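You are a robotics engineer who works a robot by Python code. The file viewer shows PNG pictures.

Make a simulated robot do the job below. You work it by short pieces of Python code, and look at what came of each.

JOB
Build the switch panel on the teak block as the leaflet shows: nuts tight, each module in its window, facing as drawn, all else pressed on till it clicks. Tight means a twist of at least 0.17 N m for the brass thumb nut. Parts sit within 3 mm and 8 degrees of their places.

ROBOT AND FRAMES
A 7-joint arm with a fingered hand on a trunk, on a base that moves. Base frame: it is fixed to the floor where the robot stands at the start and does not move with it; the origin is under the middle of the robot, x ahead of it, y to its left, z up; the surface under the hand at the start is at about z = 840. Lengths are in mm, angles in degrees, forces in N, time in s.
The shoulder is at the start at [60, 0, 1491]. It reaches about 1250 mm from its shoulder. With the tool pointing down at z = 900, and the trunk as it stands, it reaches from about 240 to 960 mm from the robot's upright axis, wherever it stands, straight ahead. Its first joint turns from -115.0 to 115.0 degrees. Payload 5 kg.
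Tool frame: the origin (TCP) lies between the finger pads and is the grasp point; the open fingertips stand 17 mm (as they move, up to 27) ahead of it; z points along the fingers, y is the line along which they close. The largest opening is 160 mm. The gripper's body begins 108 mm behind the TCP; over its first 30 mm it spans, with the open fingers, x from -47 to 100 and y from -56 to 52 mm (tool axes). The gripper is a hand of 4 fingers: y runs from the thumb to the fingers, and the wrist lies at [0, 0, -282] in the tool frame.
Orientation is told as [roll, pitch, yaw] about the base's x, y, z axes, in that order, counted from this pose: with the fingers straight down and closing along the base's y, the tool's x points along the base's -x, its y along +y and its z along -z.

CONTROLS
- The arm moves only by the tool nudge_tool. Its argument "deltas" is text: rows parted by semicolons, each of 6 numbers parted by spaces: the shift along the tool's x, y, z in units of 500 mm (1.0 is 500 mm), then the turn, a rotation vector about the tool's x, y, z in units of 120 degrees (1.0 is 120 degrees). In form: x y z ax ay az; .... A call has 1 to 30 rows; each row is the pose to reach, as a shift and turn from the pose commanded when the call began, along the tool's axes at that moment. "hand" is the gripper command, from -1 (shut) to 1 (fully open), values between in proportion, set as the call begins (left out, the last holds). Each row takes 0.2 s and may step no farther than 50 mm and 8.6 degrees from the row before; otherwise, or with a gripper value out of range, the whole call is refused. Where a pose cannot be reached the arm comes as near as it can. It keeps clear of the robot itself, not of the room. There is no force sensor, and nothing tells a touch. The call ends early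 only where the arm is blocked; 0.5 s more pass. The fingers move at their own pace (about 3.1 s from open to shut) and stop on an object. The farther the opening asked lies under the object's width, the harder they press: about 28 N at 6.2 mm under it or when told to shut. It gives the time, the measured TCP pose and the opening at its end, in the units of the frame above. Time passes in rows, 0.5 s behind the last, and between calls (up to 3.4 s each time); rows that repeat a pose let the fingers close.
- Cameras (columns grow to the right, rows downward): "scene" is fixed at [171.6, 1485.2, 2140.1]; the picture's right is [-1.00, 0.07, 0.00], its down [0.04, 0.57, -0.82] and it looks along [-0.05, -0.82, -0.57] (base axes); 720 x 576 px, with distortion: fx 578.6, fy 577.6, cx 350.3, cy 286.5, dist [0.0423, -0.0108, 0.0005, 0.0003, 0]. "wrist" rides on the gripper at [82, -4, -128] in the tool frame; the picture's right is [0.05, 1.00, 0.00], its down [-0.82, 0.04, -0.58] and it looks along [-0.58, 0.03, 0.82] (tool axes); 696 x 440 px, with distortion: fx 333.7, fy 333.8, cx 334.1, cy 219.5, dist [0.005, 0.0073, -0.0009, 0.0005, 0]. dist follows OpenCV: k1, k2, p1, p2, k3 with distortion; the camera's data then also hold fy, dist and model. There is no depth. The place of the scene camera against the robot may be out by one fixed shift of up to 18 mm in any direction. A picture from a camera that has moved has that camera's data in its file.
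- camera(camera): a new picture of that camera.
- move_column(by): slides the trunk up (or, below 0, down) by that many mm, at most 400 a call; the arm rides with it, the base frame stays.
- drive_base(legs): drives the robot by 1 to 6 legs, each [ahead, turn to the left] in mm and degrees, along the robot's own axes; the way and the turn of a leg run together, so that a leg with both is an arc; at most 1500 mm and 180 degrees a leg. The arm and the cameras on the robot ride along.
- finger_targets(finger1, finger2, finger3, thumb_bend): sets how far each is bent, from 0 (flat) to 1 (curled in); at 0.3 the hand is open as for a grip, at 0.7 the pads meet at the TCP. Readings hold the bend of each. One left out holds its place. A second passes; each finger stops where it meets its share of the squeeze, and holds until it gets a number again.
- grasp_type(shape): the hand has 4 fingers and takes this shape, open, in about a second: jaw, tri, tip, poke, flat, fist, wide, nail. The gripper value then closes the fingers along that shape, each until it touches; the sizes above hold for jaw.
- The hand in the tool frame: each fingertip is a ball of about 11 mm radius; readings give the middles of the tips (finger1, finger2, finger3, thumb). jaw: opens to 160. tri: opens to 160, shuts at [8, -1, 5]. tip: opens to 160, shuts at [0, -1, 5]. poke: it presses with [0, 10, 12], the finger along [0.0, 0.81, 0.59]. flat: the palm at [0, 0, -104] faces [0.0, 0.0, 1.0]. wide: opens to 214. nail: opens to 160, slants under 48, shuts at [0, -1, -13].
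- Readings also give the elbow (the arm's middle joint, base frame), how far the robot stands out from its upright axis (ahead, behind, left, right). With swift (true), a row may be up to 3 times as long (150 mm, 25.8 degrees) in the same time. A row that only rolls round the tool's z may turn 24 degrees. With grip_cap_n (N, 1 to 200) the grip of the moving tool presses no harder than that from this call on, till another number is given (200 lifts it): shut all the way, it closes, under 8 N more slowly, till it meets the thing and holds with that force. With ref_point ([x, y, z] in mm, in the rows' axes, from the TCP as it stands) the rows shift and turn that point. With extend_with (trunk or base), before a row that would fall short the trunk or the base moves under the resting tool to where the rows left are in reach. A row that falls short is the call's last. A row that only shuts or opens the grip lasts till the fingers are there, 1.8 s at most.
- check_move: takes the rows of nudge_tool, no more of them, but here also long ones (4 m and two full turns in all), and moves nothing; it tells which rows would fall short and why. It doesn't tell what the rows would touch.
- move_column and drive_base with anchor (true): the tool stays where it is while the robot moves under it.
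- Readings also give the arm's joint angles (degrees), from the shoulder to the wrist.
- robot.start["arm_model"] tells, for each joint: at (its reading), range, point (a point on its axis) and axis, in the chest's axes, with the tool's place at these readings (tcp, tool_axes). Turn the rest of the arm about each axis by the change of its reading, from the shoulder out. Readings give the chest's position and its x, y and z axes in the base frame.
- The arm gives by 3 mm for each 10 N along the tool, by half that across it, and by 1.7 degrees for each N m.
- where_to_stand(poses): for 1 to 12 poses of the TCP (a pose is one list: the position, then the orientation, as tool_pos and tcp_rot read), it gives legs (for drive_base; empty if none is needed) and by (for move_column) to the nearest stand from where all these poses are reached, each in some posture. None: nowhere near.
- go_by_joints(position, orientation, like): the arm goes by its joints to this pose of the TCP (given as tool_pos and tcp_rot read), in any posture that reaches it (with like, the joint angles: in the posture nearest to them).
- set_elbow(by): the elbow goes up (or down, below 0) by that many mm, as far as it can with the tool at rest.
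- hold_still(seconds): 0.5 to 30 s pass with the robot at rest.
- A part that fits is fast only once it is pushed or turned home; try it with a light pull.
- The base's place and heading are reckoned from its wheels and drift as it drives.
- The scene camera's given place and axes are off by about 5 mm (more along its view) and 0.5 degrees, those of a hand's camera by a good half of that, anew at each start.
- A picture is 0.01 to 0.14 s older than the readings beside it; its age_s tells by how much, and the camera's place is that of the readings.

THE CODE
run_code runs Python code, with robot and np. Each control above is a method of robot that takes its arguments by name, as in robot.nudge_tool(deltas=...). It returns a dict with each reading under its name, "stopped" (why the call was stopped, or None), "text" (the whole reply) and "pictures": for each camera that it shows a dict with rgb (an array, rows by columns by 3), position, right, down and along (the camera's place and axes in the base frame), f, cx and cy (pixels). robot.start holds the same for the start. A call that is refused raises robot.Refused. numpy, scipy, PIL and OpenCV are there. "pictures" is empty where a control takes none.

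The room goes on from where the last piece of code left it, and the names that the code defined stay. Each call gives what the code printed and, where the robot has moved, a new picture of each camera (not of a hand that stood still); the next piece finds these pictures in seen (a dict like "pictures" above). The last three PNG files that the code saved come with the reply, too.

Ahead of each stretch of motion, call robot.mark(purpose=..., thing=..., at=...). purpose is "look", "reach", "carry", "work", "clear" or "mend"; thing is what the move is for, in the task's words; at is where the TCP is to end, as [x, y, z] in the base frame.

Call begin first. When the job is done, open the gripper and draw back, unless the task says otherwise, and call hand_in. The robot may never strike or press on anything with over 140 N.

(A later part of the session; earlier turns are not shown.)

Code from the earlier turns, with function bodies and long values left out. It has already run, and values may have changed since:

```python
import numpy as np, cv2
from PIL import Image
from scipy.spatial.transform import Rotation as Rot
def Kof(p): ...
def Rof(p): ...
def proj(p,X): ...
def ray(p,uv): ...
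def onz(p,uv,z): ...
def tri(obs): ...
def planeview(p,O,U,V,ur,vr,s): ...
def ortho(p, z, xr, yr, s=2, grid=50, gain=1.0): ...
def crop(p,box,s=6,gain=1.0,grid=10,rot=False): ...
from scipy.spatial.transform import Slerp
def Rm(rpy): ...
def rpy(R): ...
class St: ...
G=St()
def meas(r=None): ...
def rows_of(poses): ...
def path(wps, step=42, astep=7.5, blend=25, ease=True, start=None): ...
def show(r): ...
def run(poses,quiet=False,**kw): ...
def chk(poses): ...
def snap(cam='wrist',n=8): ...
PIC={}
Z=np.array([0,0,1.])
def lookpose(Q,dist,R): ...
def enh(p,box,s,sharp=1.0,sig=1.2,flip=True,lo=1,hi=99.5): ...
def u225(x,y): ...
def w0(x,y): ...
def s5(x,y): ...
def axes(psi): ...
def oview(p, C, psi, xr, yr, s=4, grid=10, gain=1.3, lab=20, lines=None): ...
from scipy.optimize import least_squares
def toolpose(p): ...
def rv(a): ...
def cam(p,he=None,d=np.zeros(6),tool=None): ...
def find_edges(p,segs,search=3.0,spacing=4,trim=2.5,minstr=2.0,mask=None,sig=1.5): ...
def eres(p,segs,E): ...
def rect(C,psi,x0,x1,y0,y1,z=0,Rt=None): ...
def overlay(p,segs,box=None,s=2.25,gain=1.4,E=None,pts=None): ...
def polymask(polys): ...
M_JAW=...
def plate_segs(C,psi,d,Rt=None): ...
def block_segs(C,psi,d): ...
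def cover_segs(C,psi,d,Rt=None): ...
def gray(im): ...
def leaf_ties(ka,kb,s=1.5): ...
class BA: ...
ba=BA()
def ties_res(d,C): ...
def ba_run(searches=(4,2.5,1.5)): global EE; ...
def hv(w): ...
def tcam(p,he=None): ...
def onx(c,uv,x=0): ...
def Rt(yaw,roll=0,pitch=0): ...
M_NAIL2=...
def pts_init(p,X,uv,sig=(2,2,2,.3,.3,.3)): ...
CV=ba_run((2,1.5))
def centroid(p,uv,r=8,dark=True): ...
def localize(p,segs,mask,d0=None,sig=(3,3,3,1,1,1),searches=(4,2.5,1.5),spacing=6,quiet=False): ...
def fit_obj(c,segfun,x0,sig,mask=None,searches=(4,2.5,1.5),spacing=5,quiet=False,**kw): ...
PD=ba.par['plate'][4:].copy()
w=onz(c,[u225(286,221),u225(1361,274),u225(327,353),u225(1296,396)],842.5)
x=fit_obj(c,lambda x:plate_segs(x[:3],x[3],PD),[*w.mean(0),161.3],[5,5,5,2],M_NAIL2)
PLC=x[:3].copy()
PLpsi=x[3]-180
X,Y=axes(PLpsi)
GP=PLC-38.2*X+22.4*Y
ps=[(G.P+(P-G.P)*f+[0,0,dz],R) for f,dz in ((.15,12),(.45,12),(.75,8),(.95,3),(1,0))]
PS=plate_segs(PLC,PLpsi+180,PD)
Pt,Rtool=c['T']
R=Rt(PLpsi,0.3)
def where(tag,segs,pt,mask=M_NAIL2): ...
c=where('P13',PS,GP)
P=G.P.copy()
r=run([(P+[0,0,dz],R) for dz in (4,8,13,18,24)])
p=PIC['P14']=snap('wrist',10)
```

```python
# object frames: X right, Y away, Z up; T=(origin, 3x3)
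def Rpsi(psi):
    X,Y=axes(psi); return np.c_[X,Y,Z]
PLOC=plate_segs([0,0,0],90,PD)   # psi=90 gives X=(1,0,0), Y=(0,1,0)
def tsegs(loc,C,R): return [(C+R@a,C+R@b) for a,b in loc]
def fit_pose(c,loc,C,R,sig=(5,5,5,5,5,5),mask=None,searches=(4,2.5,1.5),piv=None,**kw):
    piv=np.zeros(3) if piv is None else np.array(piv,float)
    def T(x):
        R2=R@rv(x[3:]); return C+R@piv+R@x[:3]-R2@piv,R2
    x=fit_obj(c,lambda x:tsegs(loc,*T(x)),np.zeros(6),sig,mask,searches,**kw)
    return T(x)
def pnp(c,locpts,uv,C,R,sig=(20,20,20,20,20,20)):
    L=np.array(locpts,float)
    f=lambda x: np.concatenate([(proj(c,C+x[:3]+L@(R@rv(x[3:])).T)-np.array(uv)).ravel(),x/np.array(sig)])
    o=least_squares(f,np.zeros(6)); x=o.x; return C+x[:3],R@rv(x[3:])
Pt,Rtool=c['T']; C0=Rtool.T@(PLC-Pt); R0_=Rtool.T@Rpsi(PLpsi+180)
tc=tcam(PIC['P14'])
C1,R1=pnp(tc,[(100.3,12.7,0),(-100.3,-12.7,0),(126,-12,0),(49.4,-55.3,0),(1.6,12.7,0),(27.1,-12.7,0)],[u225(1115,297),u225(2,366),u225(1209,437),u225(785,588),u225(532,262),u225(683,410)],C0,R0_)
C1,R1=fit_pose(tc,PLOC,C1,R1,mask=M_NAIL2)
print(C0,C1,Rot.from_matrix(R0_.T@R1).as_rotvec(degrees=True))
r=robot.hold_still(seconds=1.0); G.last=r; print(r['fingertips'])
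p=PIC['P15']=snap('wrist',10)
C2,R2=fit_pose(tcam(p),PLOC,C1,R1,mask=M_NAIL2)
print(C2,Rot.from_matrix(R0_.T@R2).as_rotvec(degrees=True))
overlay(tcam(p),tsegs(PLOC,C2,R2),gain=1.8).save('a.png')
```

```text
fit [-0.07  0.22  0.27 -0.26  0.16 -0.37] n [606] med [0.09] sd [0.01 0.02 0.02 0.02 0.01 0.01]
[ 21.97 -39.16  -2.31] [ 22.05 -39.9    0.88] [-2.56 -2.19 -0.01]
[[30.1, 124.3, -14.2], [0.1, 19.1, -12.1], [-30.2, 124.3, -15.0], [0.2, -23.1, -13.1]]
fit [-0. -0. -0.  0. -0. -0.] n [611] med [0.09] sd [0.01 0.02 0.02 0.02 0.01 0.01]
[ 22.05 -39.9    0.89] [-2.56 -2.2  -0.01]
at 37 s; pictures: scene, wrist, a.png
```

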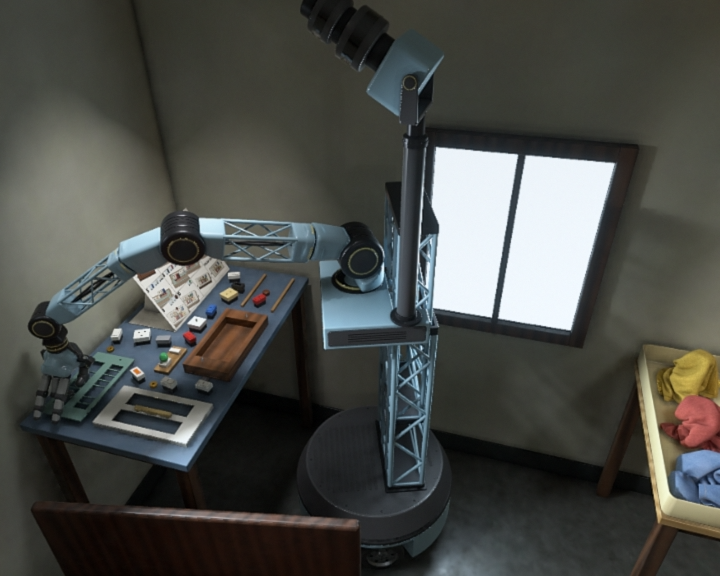

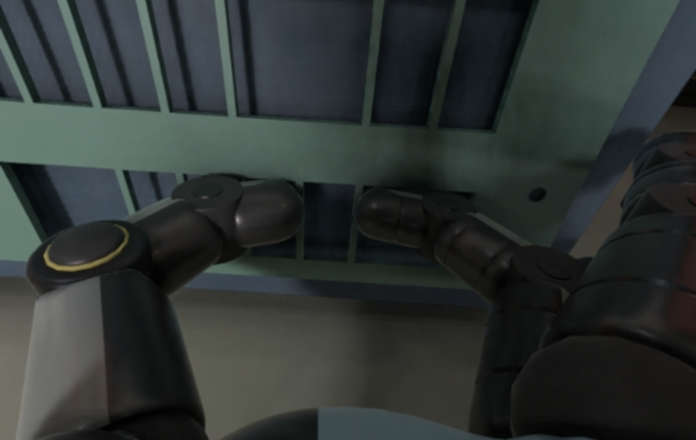

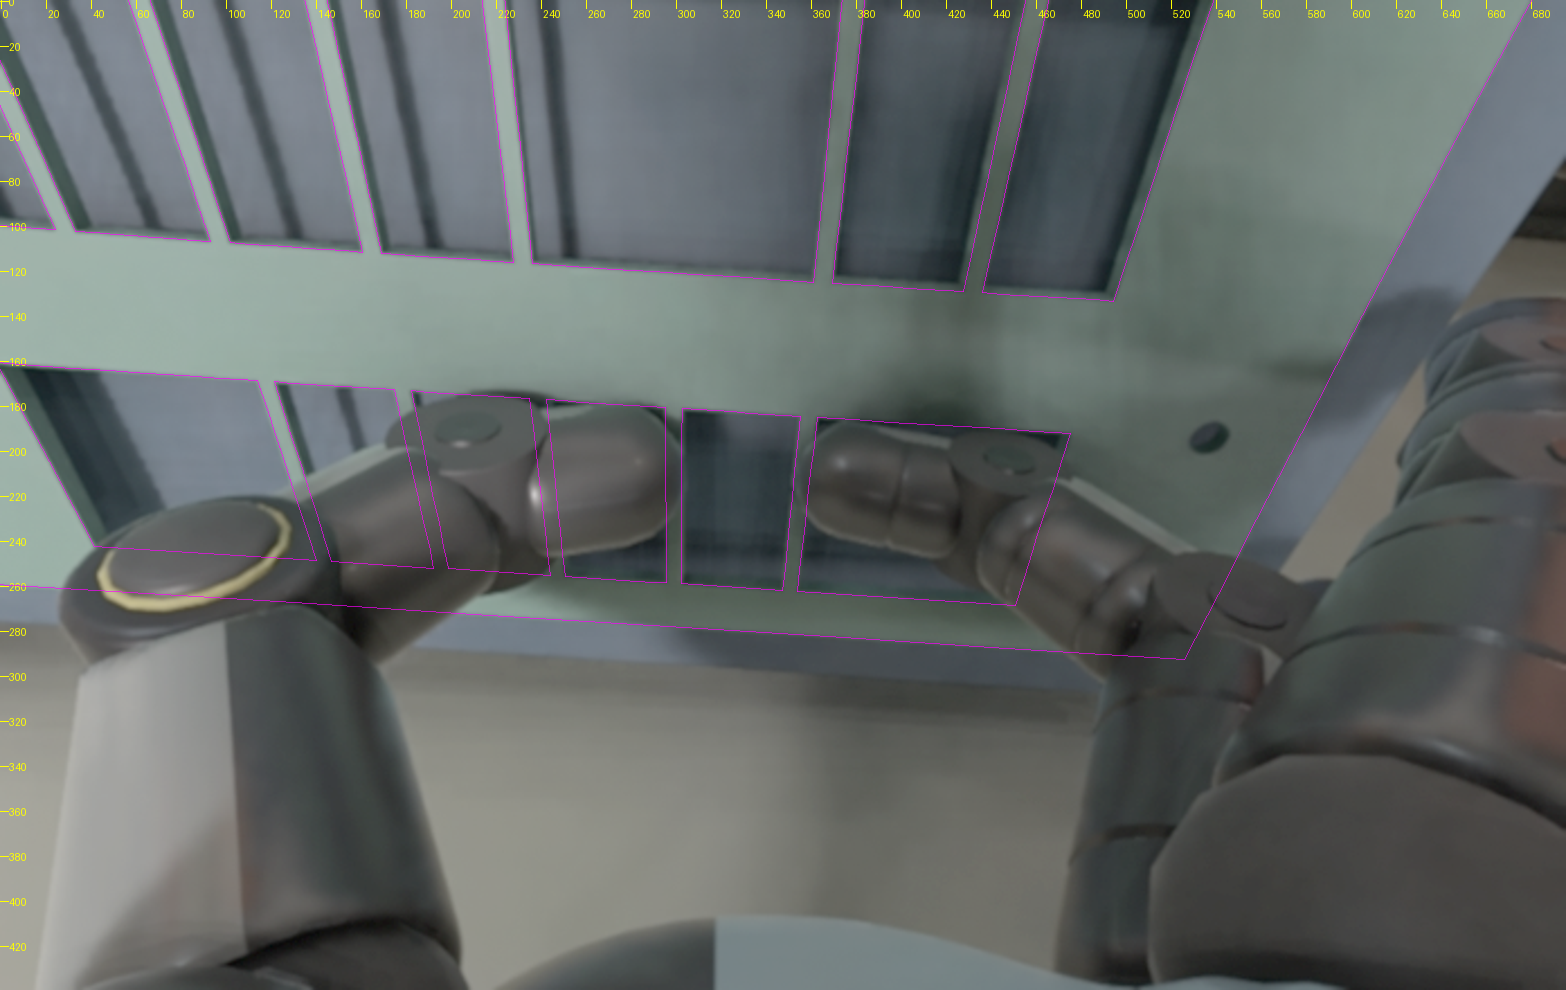

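```python
HELD=(C2,R2)
def tool_for(C,R,held=None):
    c,r=held or HELD
    Rt_=R@r.T; return C-Rt_@c,Rt_
def obj_now(held=None):
    c,r=held or HELD
    return G.P+G.R@c,G.R@r
from scipy.interpolate import PchipInterpolator
def flow(wps,n,start=None,ramp=.25,blend=40):
    # n rows along the rounded waypoint path with soft start and stop
    dense=[start or (G.P,G.R)]+path(wps,step=1.0*2,astep=7.5/42*2,blend=blend,ease=False,start=start) if False else None
    pts=[start or (G.P,G.R)]+[(np.array(p,float),r) for p,r in wps]
    Ps=[];Qs=[]
    for (p0,r0),(p1,r1) in zip(pts[:-1],pts[1:]):
        L=max(np.linalg.norm(p1-p0),np.degrees(Rot.from_matrix(r0.T@r1).magnitude())*5.6); m=max(int(np.ceil(L)),1); t=np.arange(m)/m
        Ps.append(p0+t[:,None]*(p1-p0)); Qs.append(Slerp([0,1],Rot.from_matrix([r0,r1]))(t).as_quat())
    Ps=np.concatenate(Ps+[pts[-1][0][None]]); Qs=np.concatenate(Qs+[Rot.from_matrix(pts[-1][1]).as_quat()[None]])
    for i in range(1,len(Qs)):
        if Qs[i]@Qs[i-1]<0: Qs[i]*=-1
    N=len(Ps); P2=Ps.copy();Q2=Qs.copy()
    for i in range(N):
        k=min(blend,i,N-1-i); P2[i]=Ps[i-k:i+k+1].mean(0); Q2[i]=Qs[i-k:i+k+1].mean(0)
    t=(np.arange(n)+.5)/n; w=np.sin(np.pi/2*np.clip(np.minimum(t,1-t)/ramp,0,1))
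    out=[]
    for x in np.cumsum(w)/w.sum()*(N-1):
        i=min(int(x),N-2); f=x-i
        out.append((P2[i]*(1-f)+P2[i+1]*f,Rot.from_quat(Q2[i]*(1-f)+Q2[i+1]*f).as_matrix()))
    out[-1]=pts[-1]
    return out
def steps(ps):
    a=[(G.P,G.R)]+ps
    return max(np.linalg.norm(q[0]-p[0]) for p,q in zip(a[:-1],a[1:])),max(np.degrees(Rot.from_matrix(p[1].T@q[1]).magnitude()) for p,q in zip(a[:-1],a[1:]))
print('lamp',tri([(CV['B2'],u225(477,385)),(CV['P1'],u225(1408,87))]))
print('studs',tri([(CV['B1'],u225(824,735)),(CV['B2'],u225(897,287))]),tri([(CV['B1'],u225(851,107)),(CV['W0'],w0(355,753))]))
bq=ba.par['block']; BC=bq[:3].copy(); Bpsi=bq[3]; BX,BY=axes(Bpsi); RB=Rpsi(Bpsi)
print(BC-126*BX+25*BY,BC+126*BX-12*BY)
o=obj_now(); print(o[0])
w1=[(np.array([900,102,935.]),Rpsi(161.5)),(np.array([830,115,950.]),Rpsi(150)),(np.array([700,75,950.]),Rpsi(100))]
w2=[(np.array([580,0,950.]),Rpsi(35)),(BC+[0,0,68],Rpsi(Bpsi)),(BC+[0,0,28],Rpsi(Bpsi))]
ops=flow(w1+w2,42,start=o,ramp=.15,blend=30); ps=[tool_for(*q) for q in ops]; print(steps(ps))
for q in ops[::3]: print(q[0], end=' ')
print(robot.check_move(deltas=rows_of(ps[1::2]))['text'])
```

```text
lamp (array([692.4 ,  20.17, 897.29]), [array([-0.7, -1.5]), array([-0. ,  2.2])])
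studs (array([567.04,  45.6 , 888.28]), [array([-0.9, -0.3]), array([1.4, 0.4])]) (array([ 441.51, -177.5 ,  889.79]), [array([ 0.9, -0. ]), array([-0.4,  0.4])])
[566.06  44.73 876.46] [ 441.37 -177.37  876.46]
[909.86  93.85 858.82]
(np.float64(25.37996386786872), np.float64(5.480017100772307))
[909.38  94.25 862.55] [902.18  99.8  913.45] [838.29 112.35 947.74] [790.1  102.72 950.  ] [747.36  89.57 950.  ] [705.08  76.2  950.  ] [672.93  58.08 950.  ] [642.58  39.11 950.  ] [612.22  20.14 950.  ] [582.21   1.18 949.91] [557.34 -17.61 948.47] [533.2  -36.37 946.85] [509.21 -55.01 945.23] [497.64 -64.   919.48] would fall short: row 20, 21 (row 20: joint 7 at its end (1 is at the shoulder); short by 1.0 mm and 12.0 degrees; another posture of the arm reaches the last pose; with extend_with the robot looks for a place from which the rows are in reach)
fingertips at the last pose, as now bent (base frame): [[446.0, -220.0, 912.0], [456.0, -111.0, 913.0], [390.0, -198.0, 910.0], [471.0, -71.0, 916.0]]
at 37 s; pictures: scene, wrist
```

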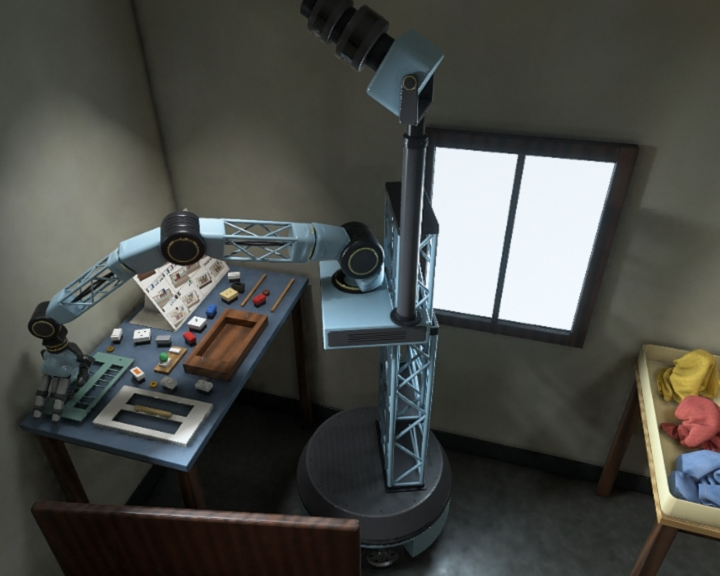

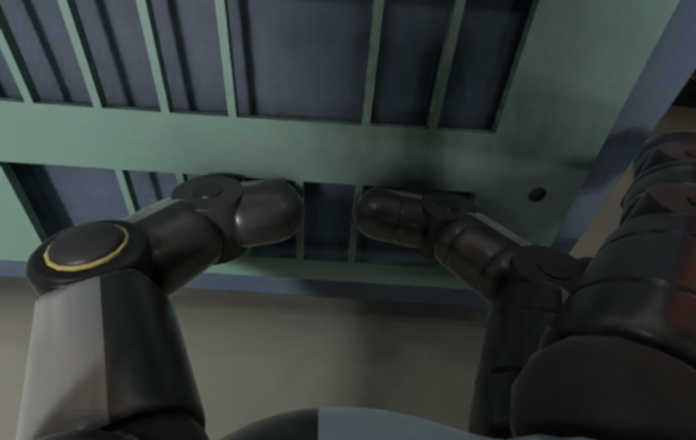

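```python
def rows_of(poses):
    out=[]; prev=np.zeros(3)
    for P,R in poses:
        d=G.R.T@(np.array(P)-G.P)/500; a=Rot.from_matrix(G.R.T@R).as_rotvec(degrees=True); n=np.linalg.norm(a)
        if n>1e-6:
            b=a*(n-360)/n
            if np.linalg.norm(b-prev)<np.linalg.norm(a-prev): a=b
        prev=a
        out.append(' '.join('%.6f'%v for v in list(d)+list(a/120)))
    return '; '.join(out)
def ok(ps):
    k=int(np.ceil(len(ps)/30)); sub=ps[::-1][::k][::-1]
    t=robot.check_move(deltas=rows_of(sub))['text']
    if not t.startswith('every row'): print(t); return False
    return True
ops=flow(w1+w2,38,start=o,ramp=.15,blend=30); ps=[tool_for(*q) for q in ops]; print(steps(ps))
if ok(ps):
    robot.mark(purpose='carry',thing='green plate',at=[float(v) for v in ps[-1][0]-[0,0,25]])
    r=run(ps[:19]); print(r['fingertips'])
    p=PIC['C1']=snap('wrist',8)
    C3,R3=fit_pose(tcam(p),PLOC,C2,R2,mask=M_NAIL2); print(C3)
    rest=ps[19:]
```

```text
(np.float64(29.72197099898143), np.float64(6.055734512779226))
t=41.0 pos [684.6, 13.5, 949.1] rot [-2.4, 2.3, -105.5] w 136.0 err [-0.5  0.1  0.5] aerr [0.2 0.2 0.3] stopped None
[[30.1, 124.3, -14.2], [0.1, 19.1, -12.1], [-30.2, 124.3, -15.0], [0.2, -23.1, -13.1]]
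fit [-0.32  1.48  0.45 -2.02 -0.17 -0.05] n [466] med [0.26] sd [0.02 0.02 0.03 0.03 0.02 0.02]
[ 23.55 -40.24   0.5 ]
at 41 s; pictures: scene, wrist
```

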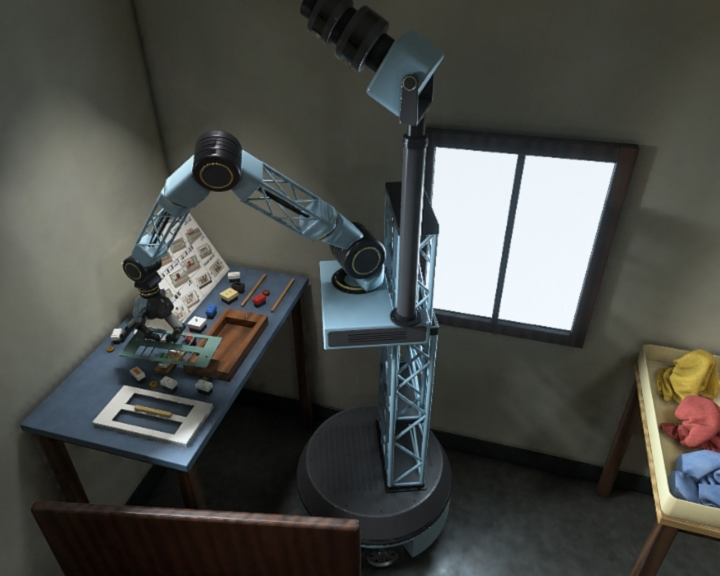

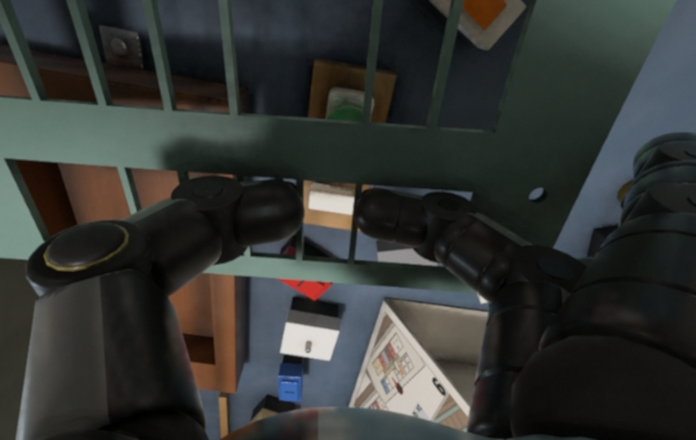

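```python
tc=tcam(p)
C3,R3=fit_pose(tc,PLOC,C3,R3,mask=M_NAIL2,searches=(4,3,2,1.5)); print(C3,Rot.from_matrix(R0_.T@R3).as_rotvec(degrees=True))
overlay(tc,tsegs(PLOC,C3,R3),gain=1.8).save('a.png')
```

```text
fit [-0.01  0.02  0.02 -0.02  0.   -0.02] n [471] med [0.24] sd [0.02 0.02 0.03 0.03 0.02 0.02]
[ 23.57 -40.26   0.49] [-4.6  -2.37 -0.11]
at 41 s; pictures: a.png
```

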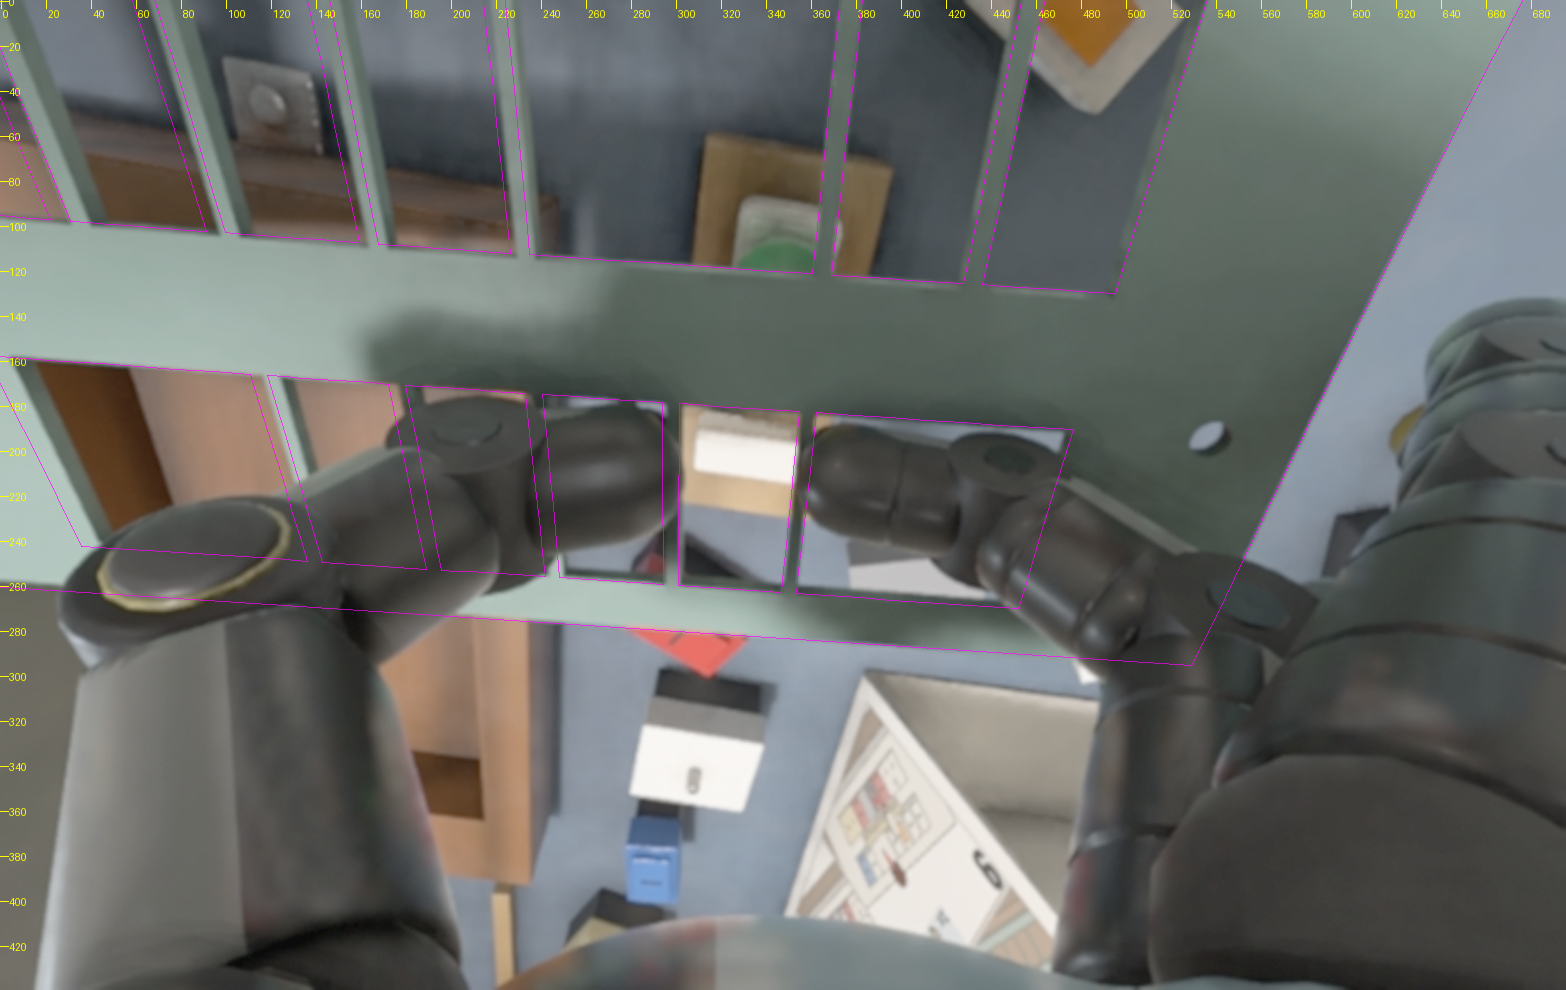

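```python
C3,R3=pnp(tc,[(100.3,12.7,0),(-100.3,-12.7,0),(126,-12,0),(49.4,-55.3,0),(1.6,12.7,0),(27.1,-12.7,0),(-49.4,12.7,0),(-74.9,12.7,0)],[u225(1114,292),u225(12,358),u225(1209,437),u225(786,591),u225(534,255),u225(681,404),u225(231,233),u225(86,222)],C3,R3)
C3,R3=fit_pose(tc,PLOC,C3,R3,mask=M_NAIL2,searches=(2,1.5)); print(C3,Rot.from_matrix(R0_.T@R3).as_rotvec(degrees=True))
overlay(tc,tsegs(PLOC,C3,R3),gain=1.8).save('a.png')
```

```text
fit [ 0.25 -0.64 -0.25 -0.6   0.17 -0.3 ] n [611] med [0.16] sd [0.01 0.02 0.02 0.03 0.01 0.01]
[ 22.05 -39.92   2.57] [-4.56 -3.14 -0.06]
at 41 s; pictures: a.png
```

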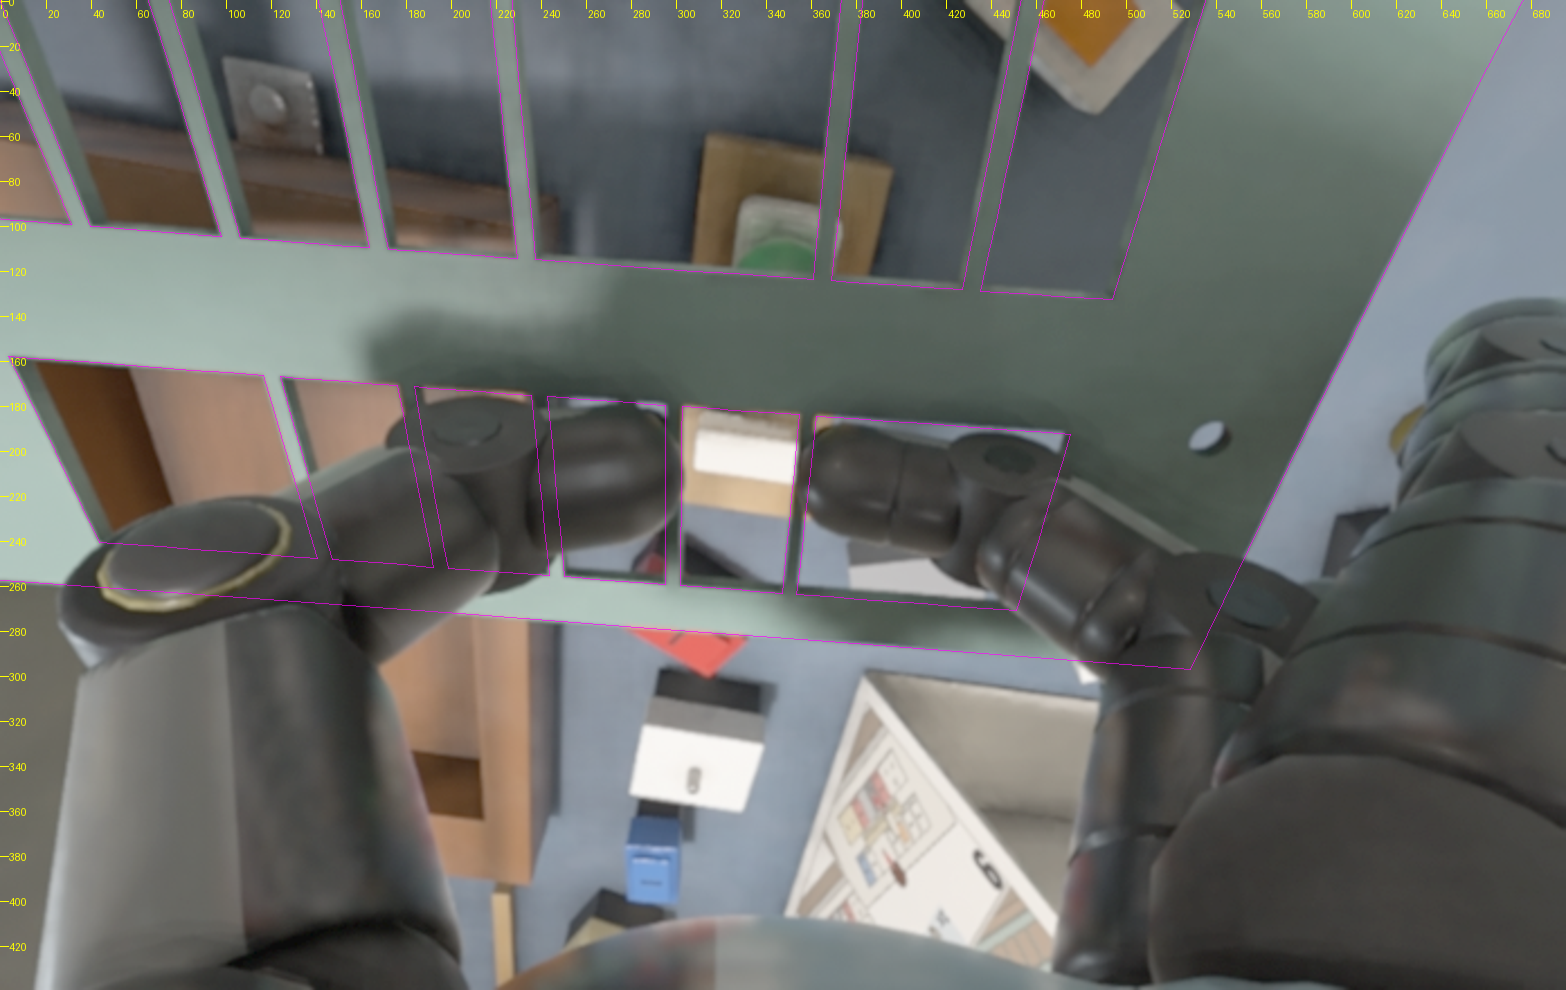

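```python
HELD=(C3,R3); o=obj_now()
w2=[(np.array([590,5,943.]),Rpsi(35)),(BC+[3,2,48],Rpsi(Bpsi+3)),(BC+[0,0,31],Rpsi(Bpsi))]
ops=flow(w2,28,start=o,ramp=.3,blend=30); ps=[tool_for(*q) for q in ops]; print(steps(ps))
if ok(ps):
    r=run(ps); print(r['fingertips'],r['joint angles'])
    p=PIC['C2']=snap('wrist',16); tc=tcam(p)
    C4,R4=fit_pose(tc,PLOC,C3,R3,mask=M_NAIL2,searches=(3,2,1.5)); print(C4,Rot.from_matrix(R0_.T@R4).as_rotvec(degrees=True))
    c=cam(p); Pt,Rtool=c['T']
    BS=block_segs(BC,Bpsi,bq[4:])
    overlay(c,tsegs(PLOC,Pt+Rtool@C4,Rtool@R4)+BS,gain=1.8).save('a.png')
```

```text
(np.float64(12.228437311844129), np.float64(4.362114767827885))
t=47.0 pos [464.3, -93.5, 904.1] rot [-3.0, 4.0, 159.1] w 136.0 err [ 1.6 -0.2 -2.2] aerr [-0.1  0.1  0.3] stopped None
[[30.1, 124.3, -14.2], [0.1, 19.1, -12.1], [-30.2, 124.3, -15.0], [0.2, -23.1, -13.1]] [-8.1, 35.3, -24.9, 141.9, 87.6, 16.5, 11.9]
fit [-0.03  0.15 -0.66 -1.01 -0.36 -0.09] n [632] med [0.15] sd [0.01 0.02 0.02 0.03 0.01 0.01]
[ 22.16 -39.91   3.24] [-5.57 -3.51 -0.17]
at 47 s; pictures: scene, wrist, a.png
```

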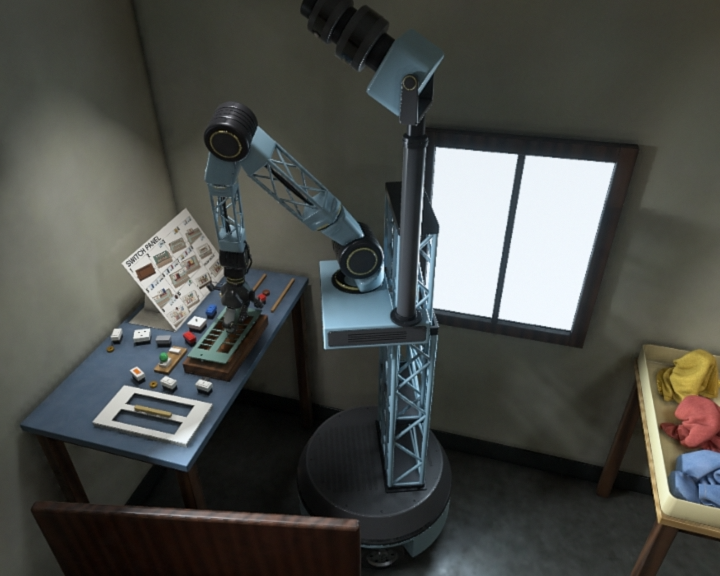

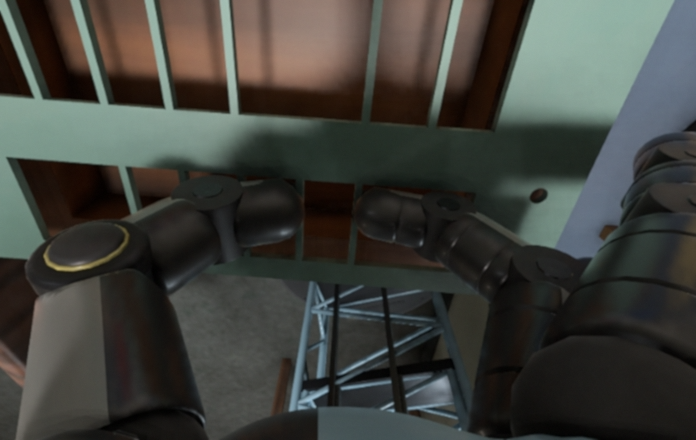

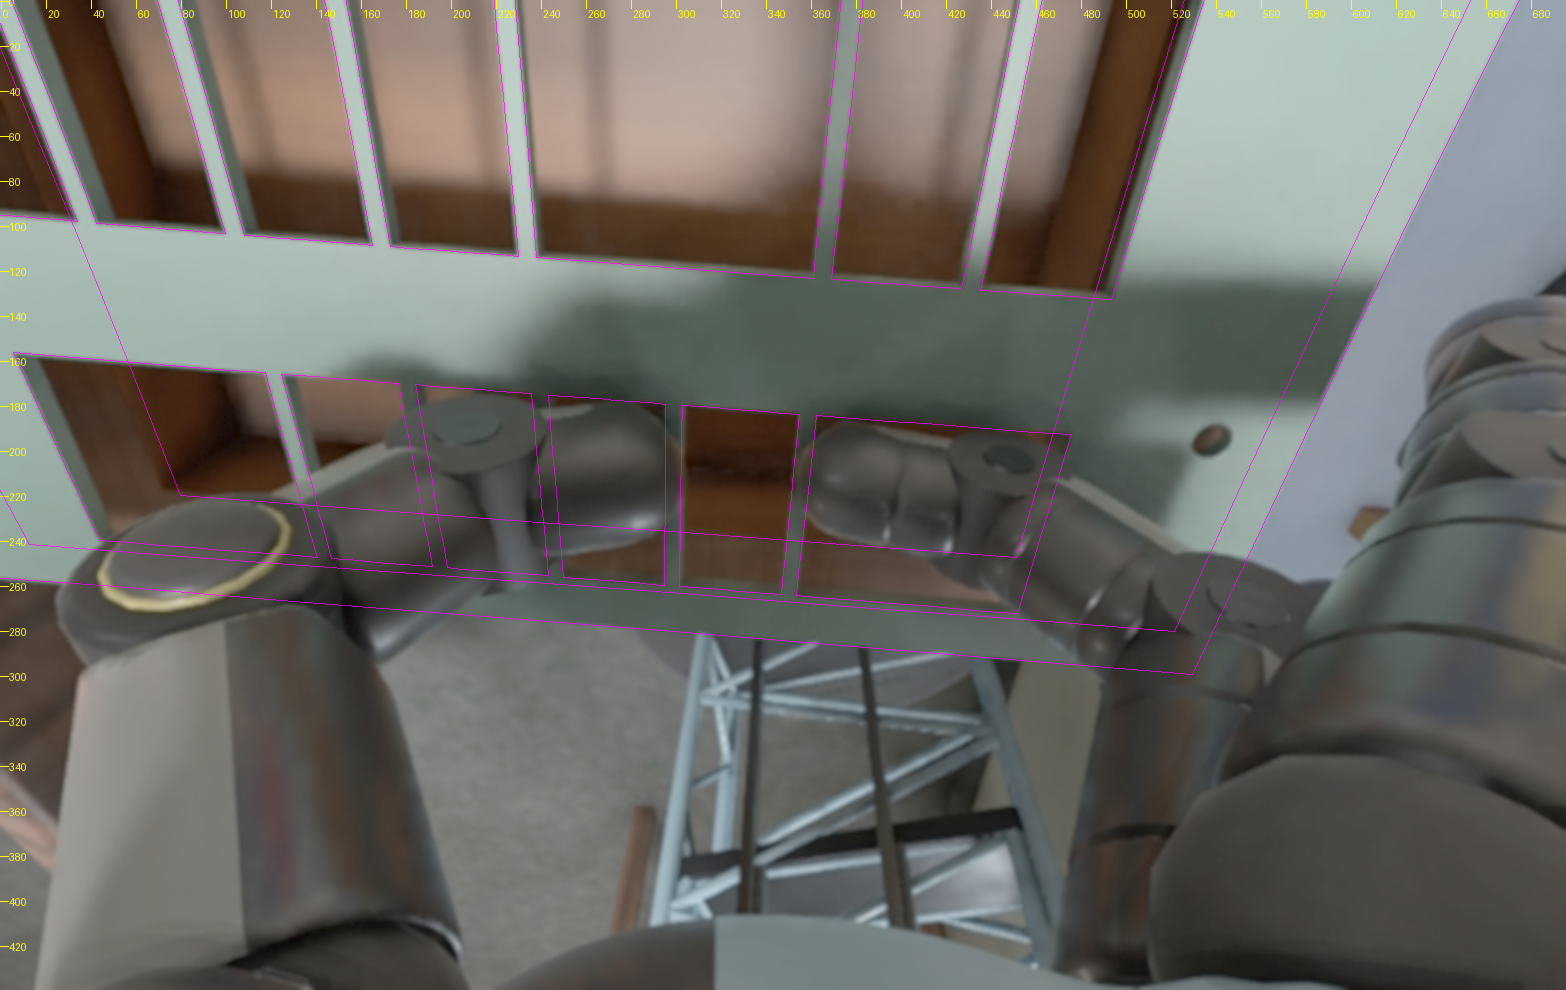

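```python
def cav_floor(C,psi,d,dep): return rect(C,psi,-d[2]/2,d[2]/2,-d[3]/2,d[3]/2,z=-dep)
fl=lambda x:[cav_floor(BC,Bpsi,bq[4:],x[0])[i] for i in (0,2,3)]
dep=fit_obj([CV['B1']],fl,[28],[10],[M_JAW],searches=(5,3,1.5)); DEP=dep[0]
overlay(CV['B1'],BS+fl(dep),box=(200,0,520,350),s=3,gain=2).save('c.png')
crop(p,(0,0,260,280),5,gain=2.4,grid=10).save('a.png')
crop(p,(290,0,600,300),4.5,gain=2.4,grid=10).save('b.png')
```

```text
fit [31.36] n [103] med [0.1] sd [0.11]
at 47 s; pictures: c.png, a.png, b.png
```

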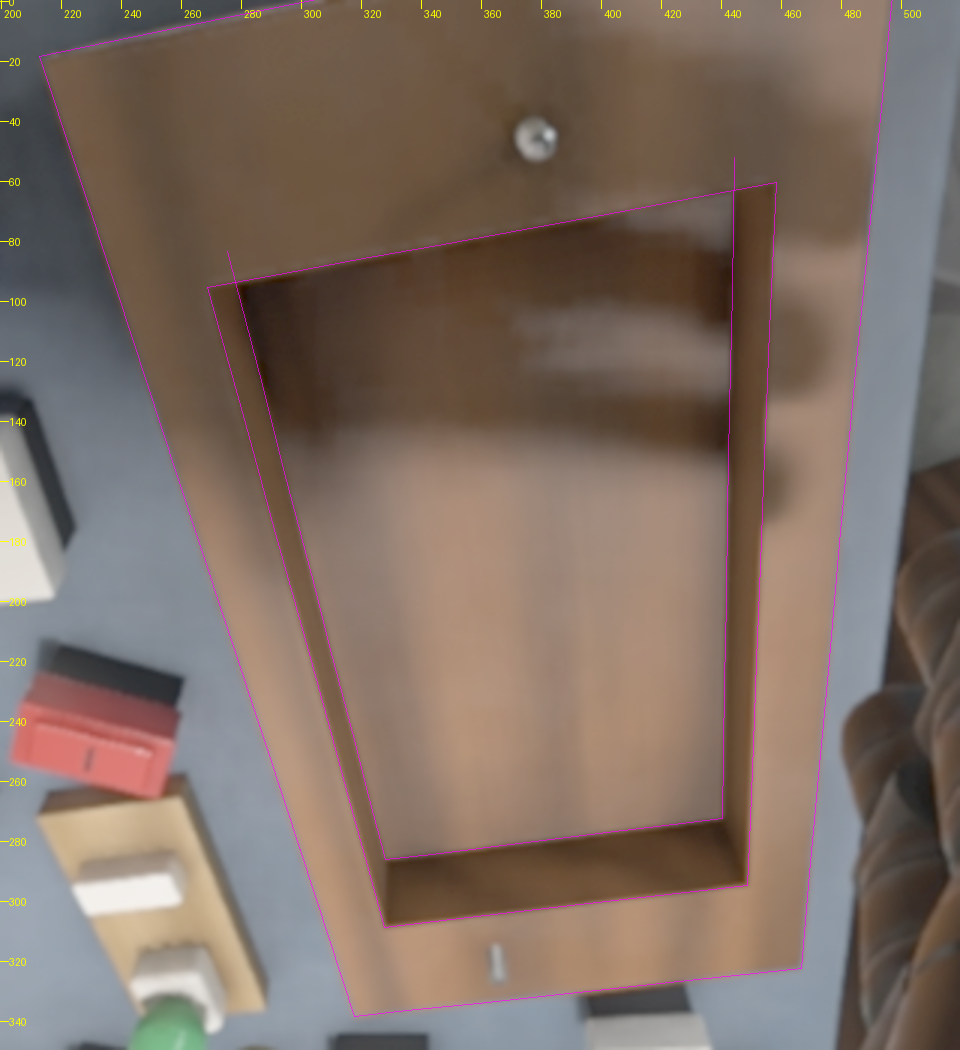

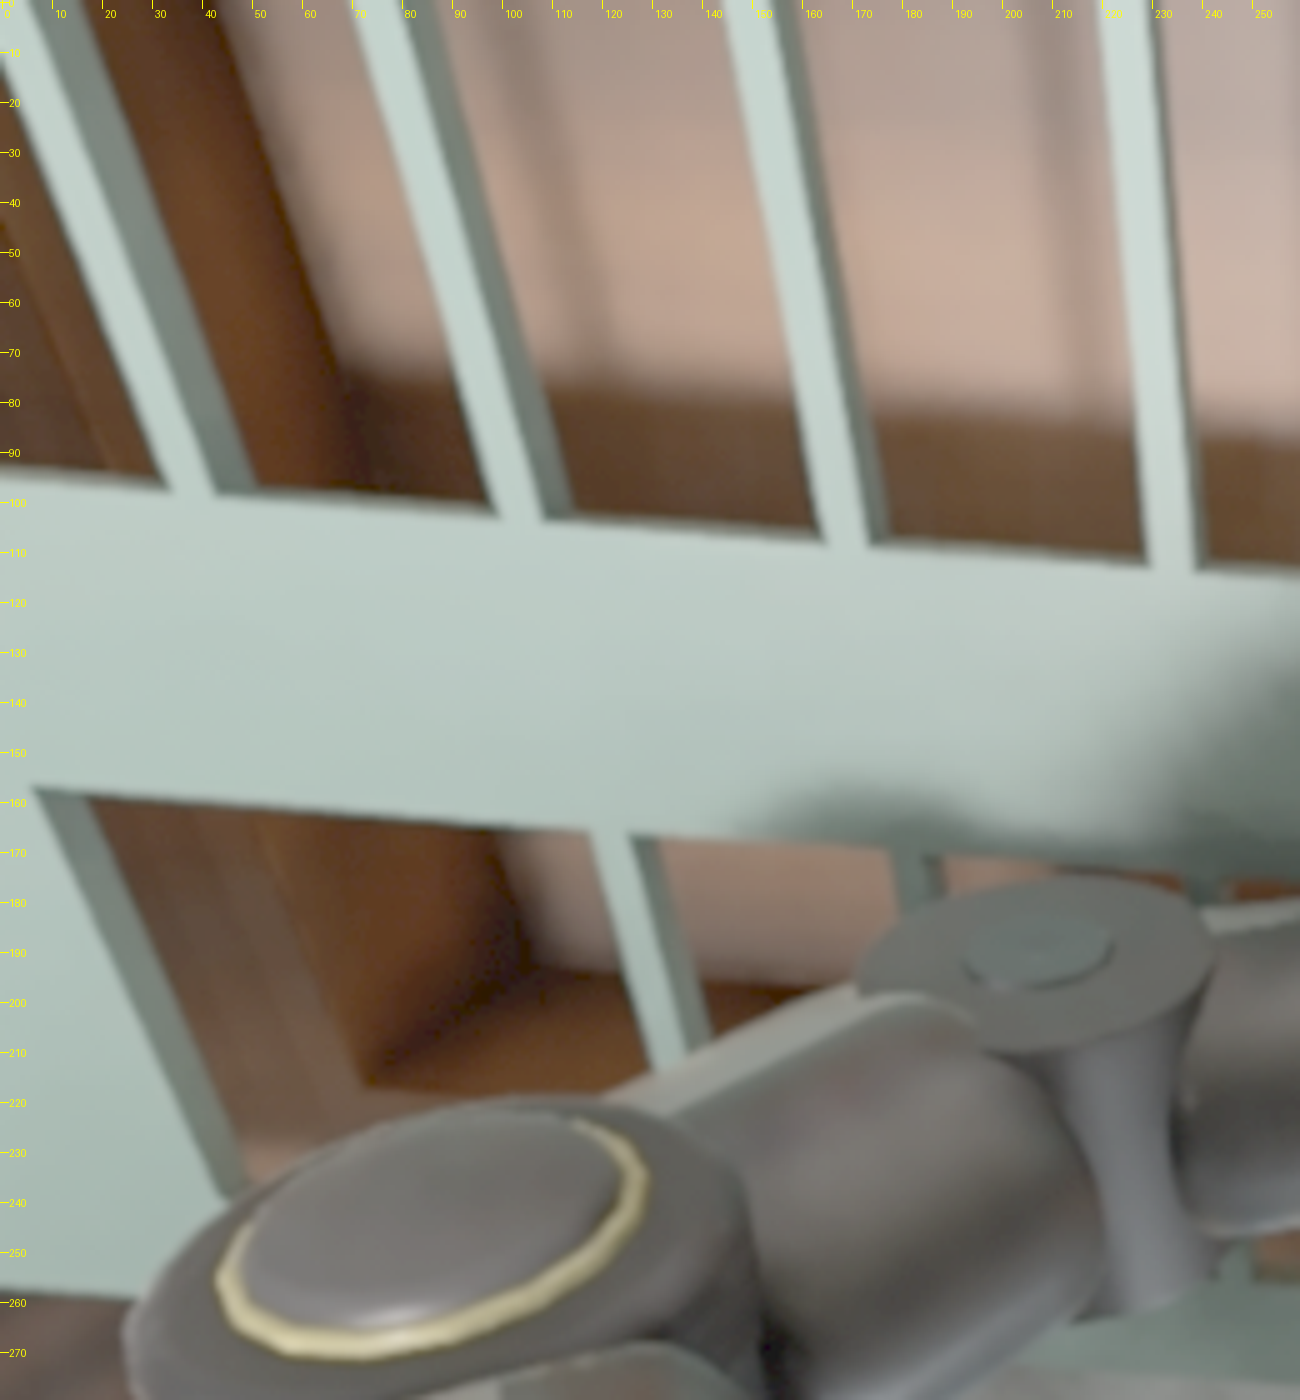

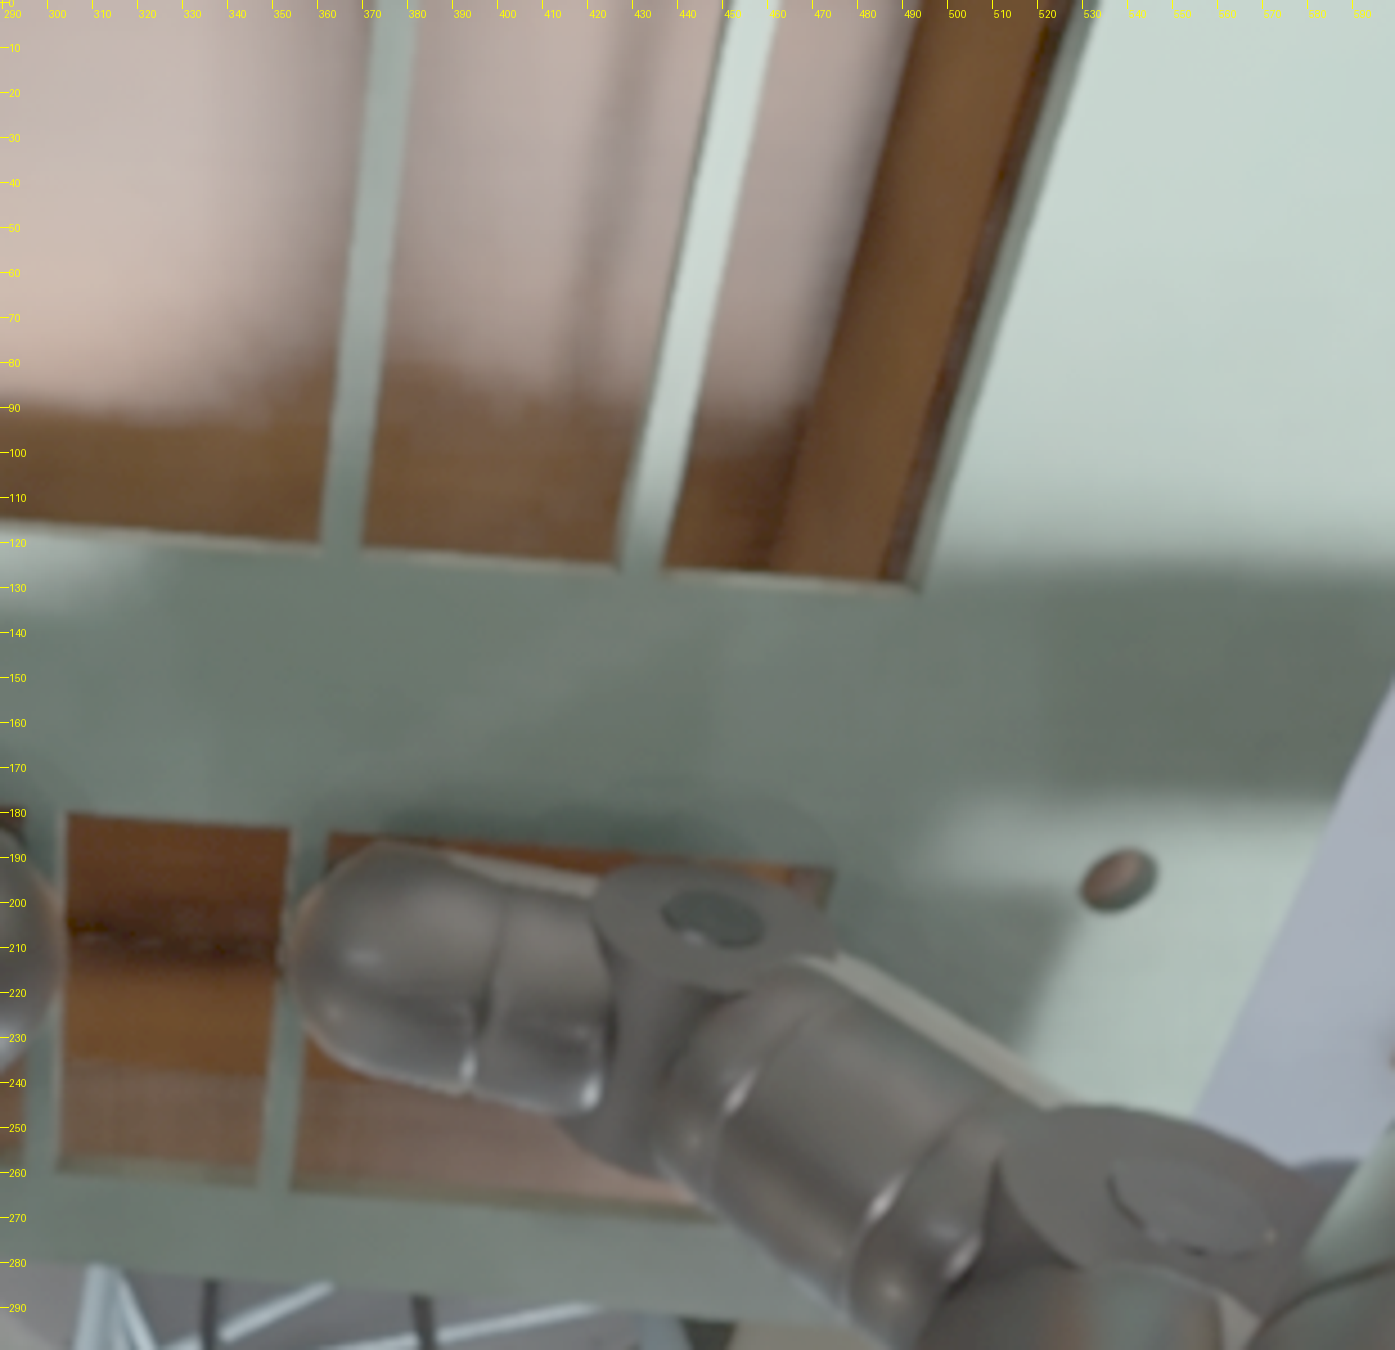

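```python
def line_fit(p,obs,sig=(3,3,3,.3,.3,.5)):
    def f(d):
        c=cam(p,None,d); out=[]
        for (A,B),uvs in obs:
            n=np.cross(A-c['position'],B-c['position']); n/=np.linalg.norm(n)
            out+=list(ray(c,uvs)@n*334/.6)
        return np.concatenate([out,d/np.array(sig)])
    o=least_squares(f,np.zeros(6)); print('line fit',o.x,'res',o.fun[:-6]*.6); return o.x
FL=cav_floor(BC,Bpsi,bq[4:],DEP)
obs=[(BS[7],[(1,45),(22,92),(52,166),(72,216)]),(BS[4],[(74,217),(90,218.3),(305,235.5),(345,238),(380,240.5)]),(BS[5],[(519.5,5),(485,124),(465.5,193)]),(FL[3],[(46,5),(66,65),(98,168),(105,190)]),(FL[0],[(112,193.5),(160,197.5),(310,208),(345,210)]),(FL[1],[(492,5),(469,90),(461,122)])]
d=line_fit(p,obs)
def winmask(tc,C,R):
    m=np.zeros((440,696),np.uint8); ms=[]
    for dz in (0,-3):
        m=np.zeros((440,696),np.uint8)
        for i in range(4,len(PLOC),4):
            pts=np.array([C+R@(PLOC[i+k][0]+[0,0,dz]) for k in range(4)]); uv=proj(tc,pts)
            if uv.min()>-3000: cv2.fillPoly(m,[np.round(uv).astype(np.int32)],1)
        ms.append(m)
    return cv2.erode(ms[0]&ms[1],np.ones((7,7),np.uint8))==0
MW=winmask(tc,C4,R4)|M_NAIL2
c=localize(p,BS[4:]+FL,MW,d0=d,sig=(3,3,3,.3,.3,.5),searches=(2,1.5),spacing=3)
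def inblock(c,C,R):
    Pt,Rtool=c['T']; Cw=Pt+Rtool@C; Rw=Rtool@R
    return RB.T@(Cw-BC),RB.T@Rw
for cc in (cam(p,None,d),c):
    a,b=inblock(cc,C4,R4); print('plate in block',a,Rot.from_matrix(b).as_rotvec(degrees=True),'holes',a+b@[-126,25,-3],a+b@[126,-12,-3])
overlay(c,BS[4:]+FL,gain=2.2,E=c['E']).save('a.png')
# studs in the block frame
for v,uv in [('B1',(378,45.6)),('B1',(365.3,316.5)),('B2',(397,120.5))]: print(v,RB.T@(onz(CV[v],uv,BC[2])-BC))
I=Image.new('RGB',(1500,500))
for i,(v,b) in enumerate([('B1',(365,33,390,58)),('B2',(385,111,410,136)),('B1',(353,308,378,333))]):
    segs=[]
    for s_ in (BC-126*BX+25*BY,BC+126*BX-12*BY):
        for z,rr in ((0,3),(14,3)):
            a=np.linspace(0,2*np.pi,17); pts=s_+np.c_[rr*np.cos(a),rr*np.sin(a),0*a+z]; segs+=list(zip(pts[:-1],pts[1:]))
    I.paste(overlay(CV[v],segs,box=b,s=20,gain=2),(500*i,0))
I.save('b.png')
```

```text
line fit [-2.95 -1.05 -1.43 -0.17 -0.16  0.07] res [ 0.44 -0.23 -0.13 -0.09 -0.24 -0.17  0.77  0.27  0.15 -0.35  0.23  0.84 -0.63 -0.55  0.55  0.64  0.05  0.36 -0.37 -0.98  0.14 -0.59 -0.41]
localize d [-3.24 -1.72 -2.43  0.3  -0.24  0.17] n 165 med 0.35 sd [0.19 0.12 0.17 0.09 0.08 0.06]
plate in block [-0.07 -1.18 28.5 ] [-0.88 -0.62  0.14] holes [-126.09   23.45   23.76] [125.98 -12.91  27.04]
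plate in block [ 0.63 -1.28 27.78] [-0.97 -0.15  0.23] holes [-125.46   23.15   24.03] [126.68 -12.81  25.32]
B1 [124.91 -12.67   0.  ]
B1 [-127.04   24.39    0.  ]
B2 [-126.34   25.55    0.  ]
at 47 s; pictures: a.png, b.png
```

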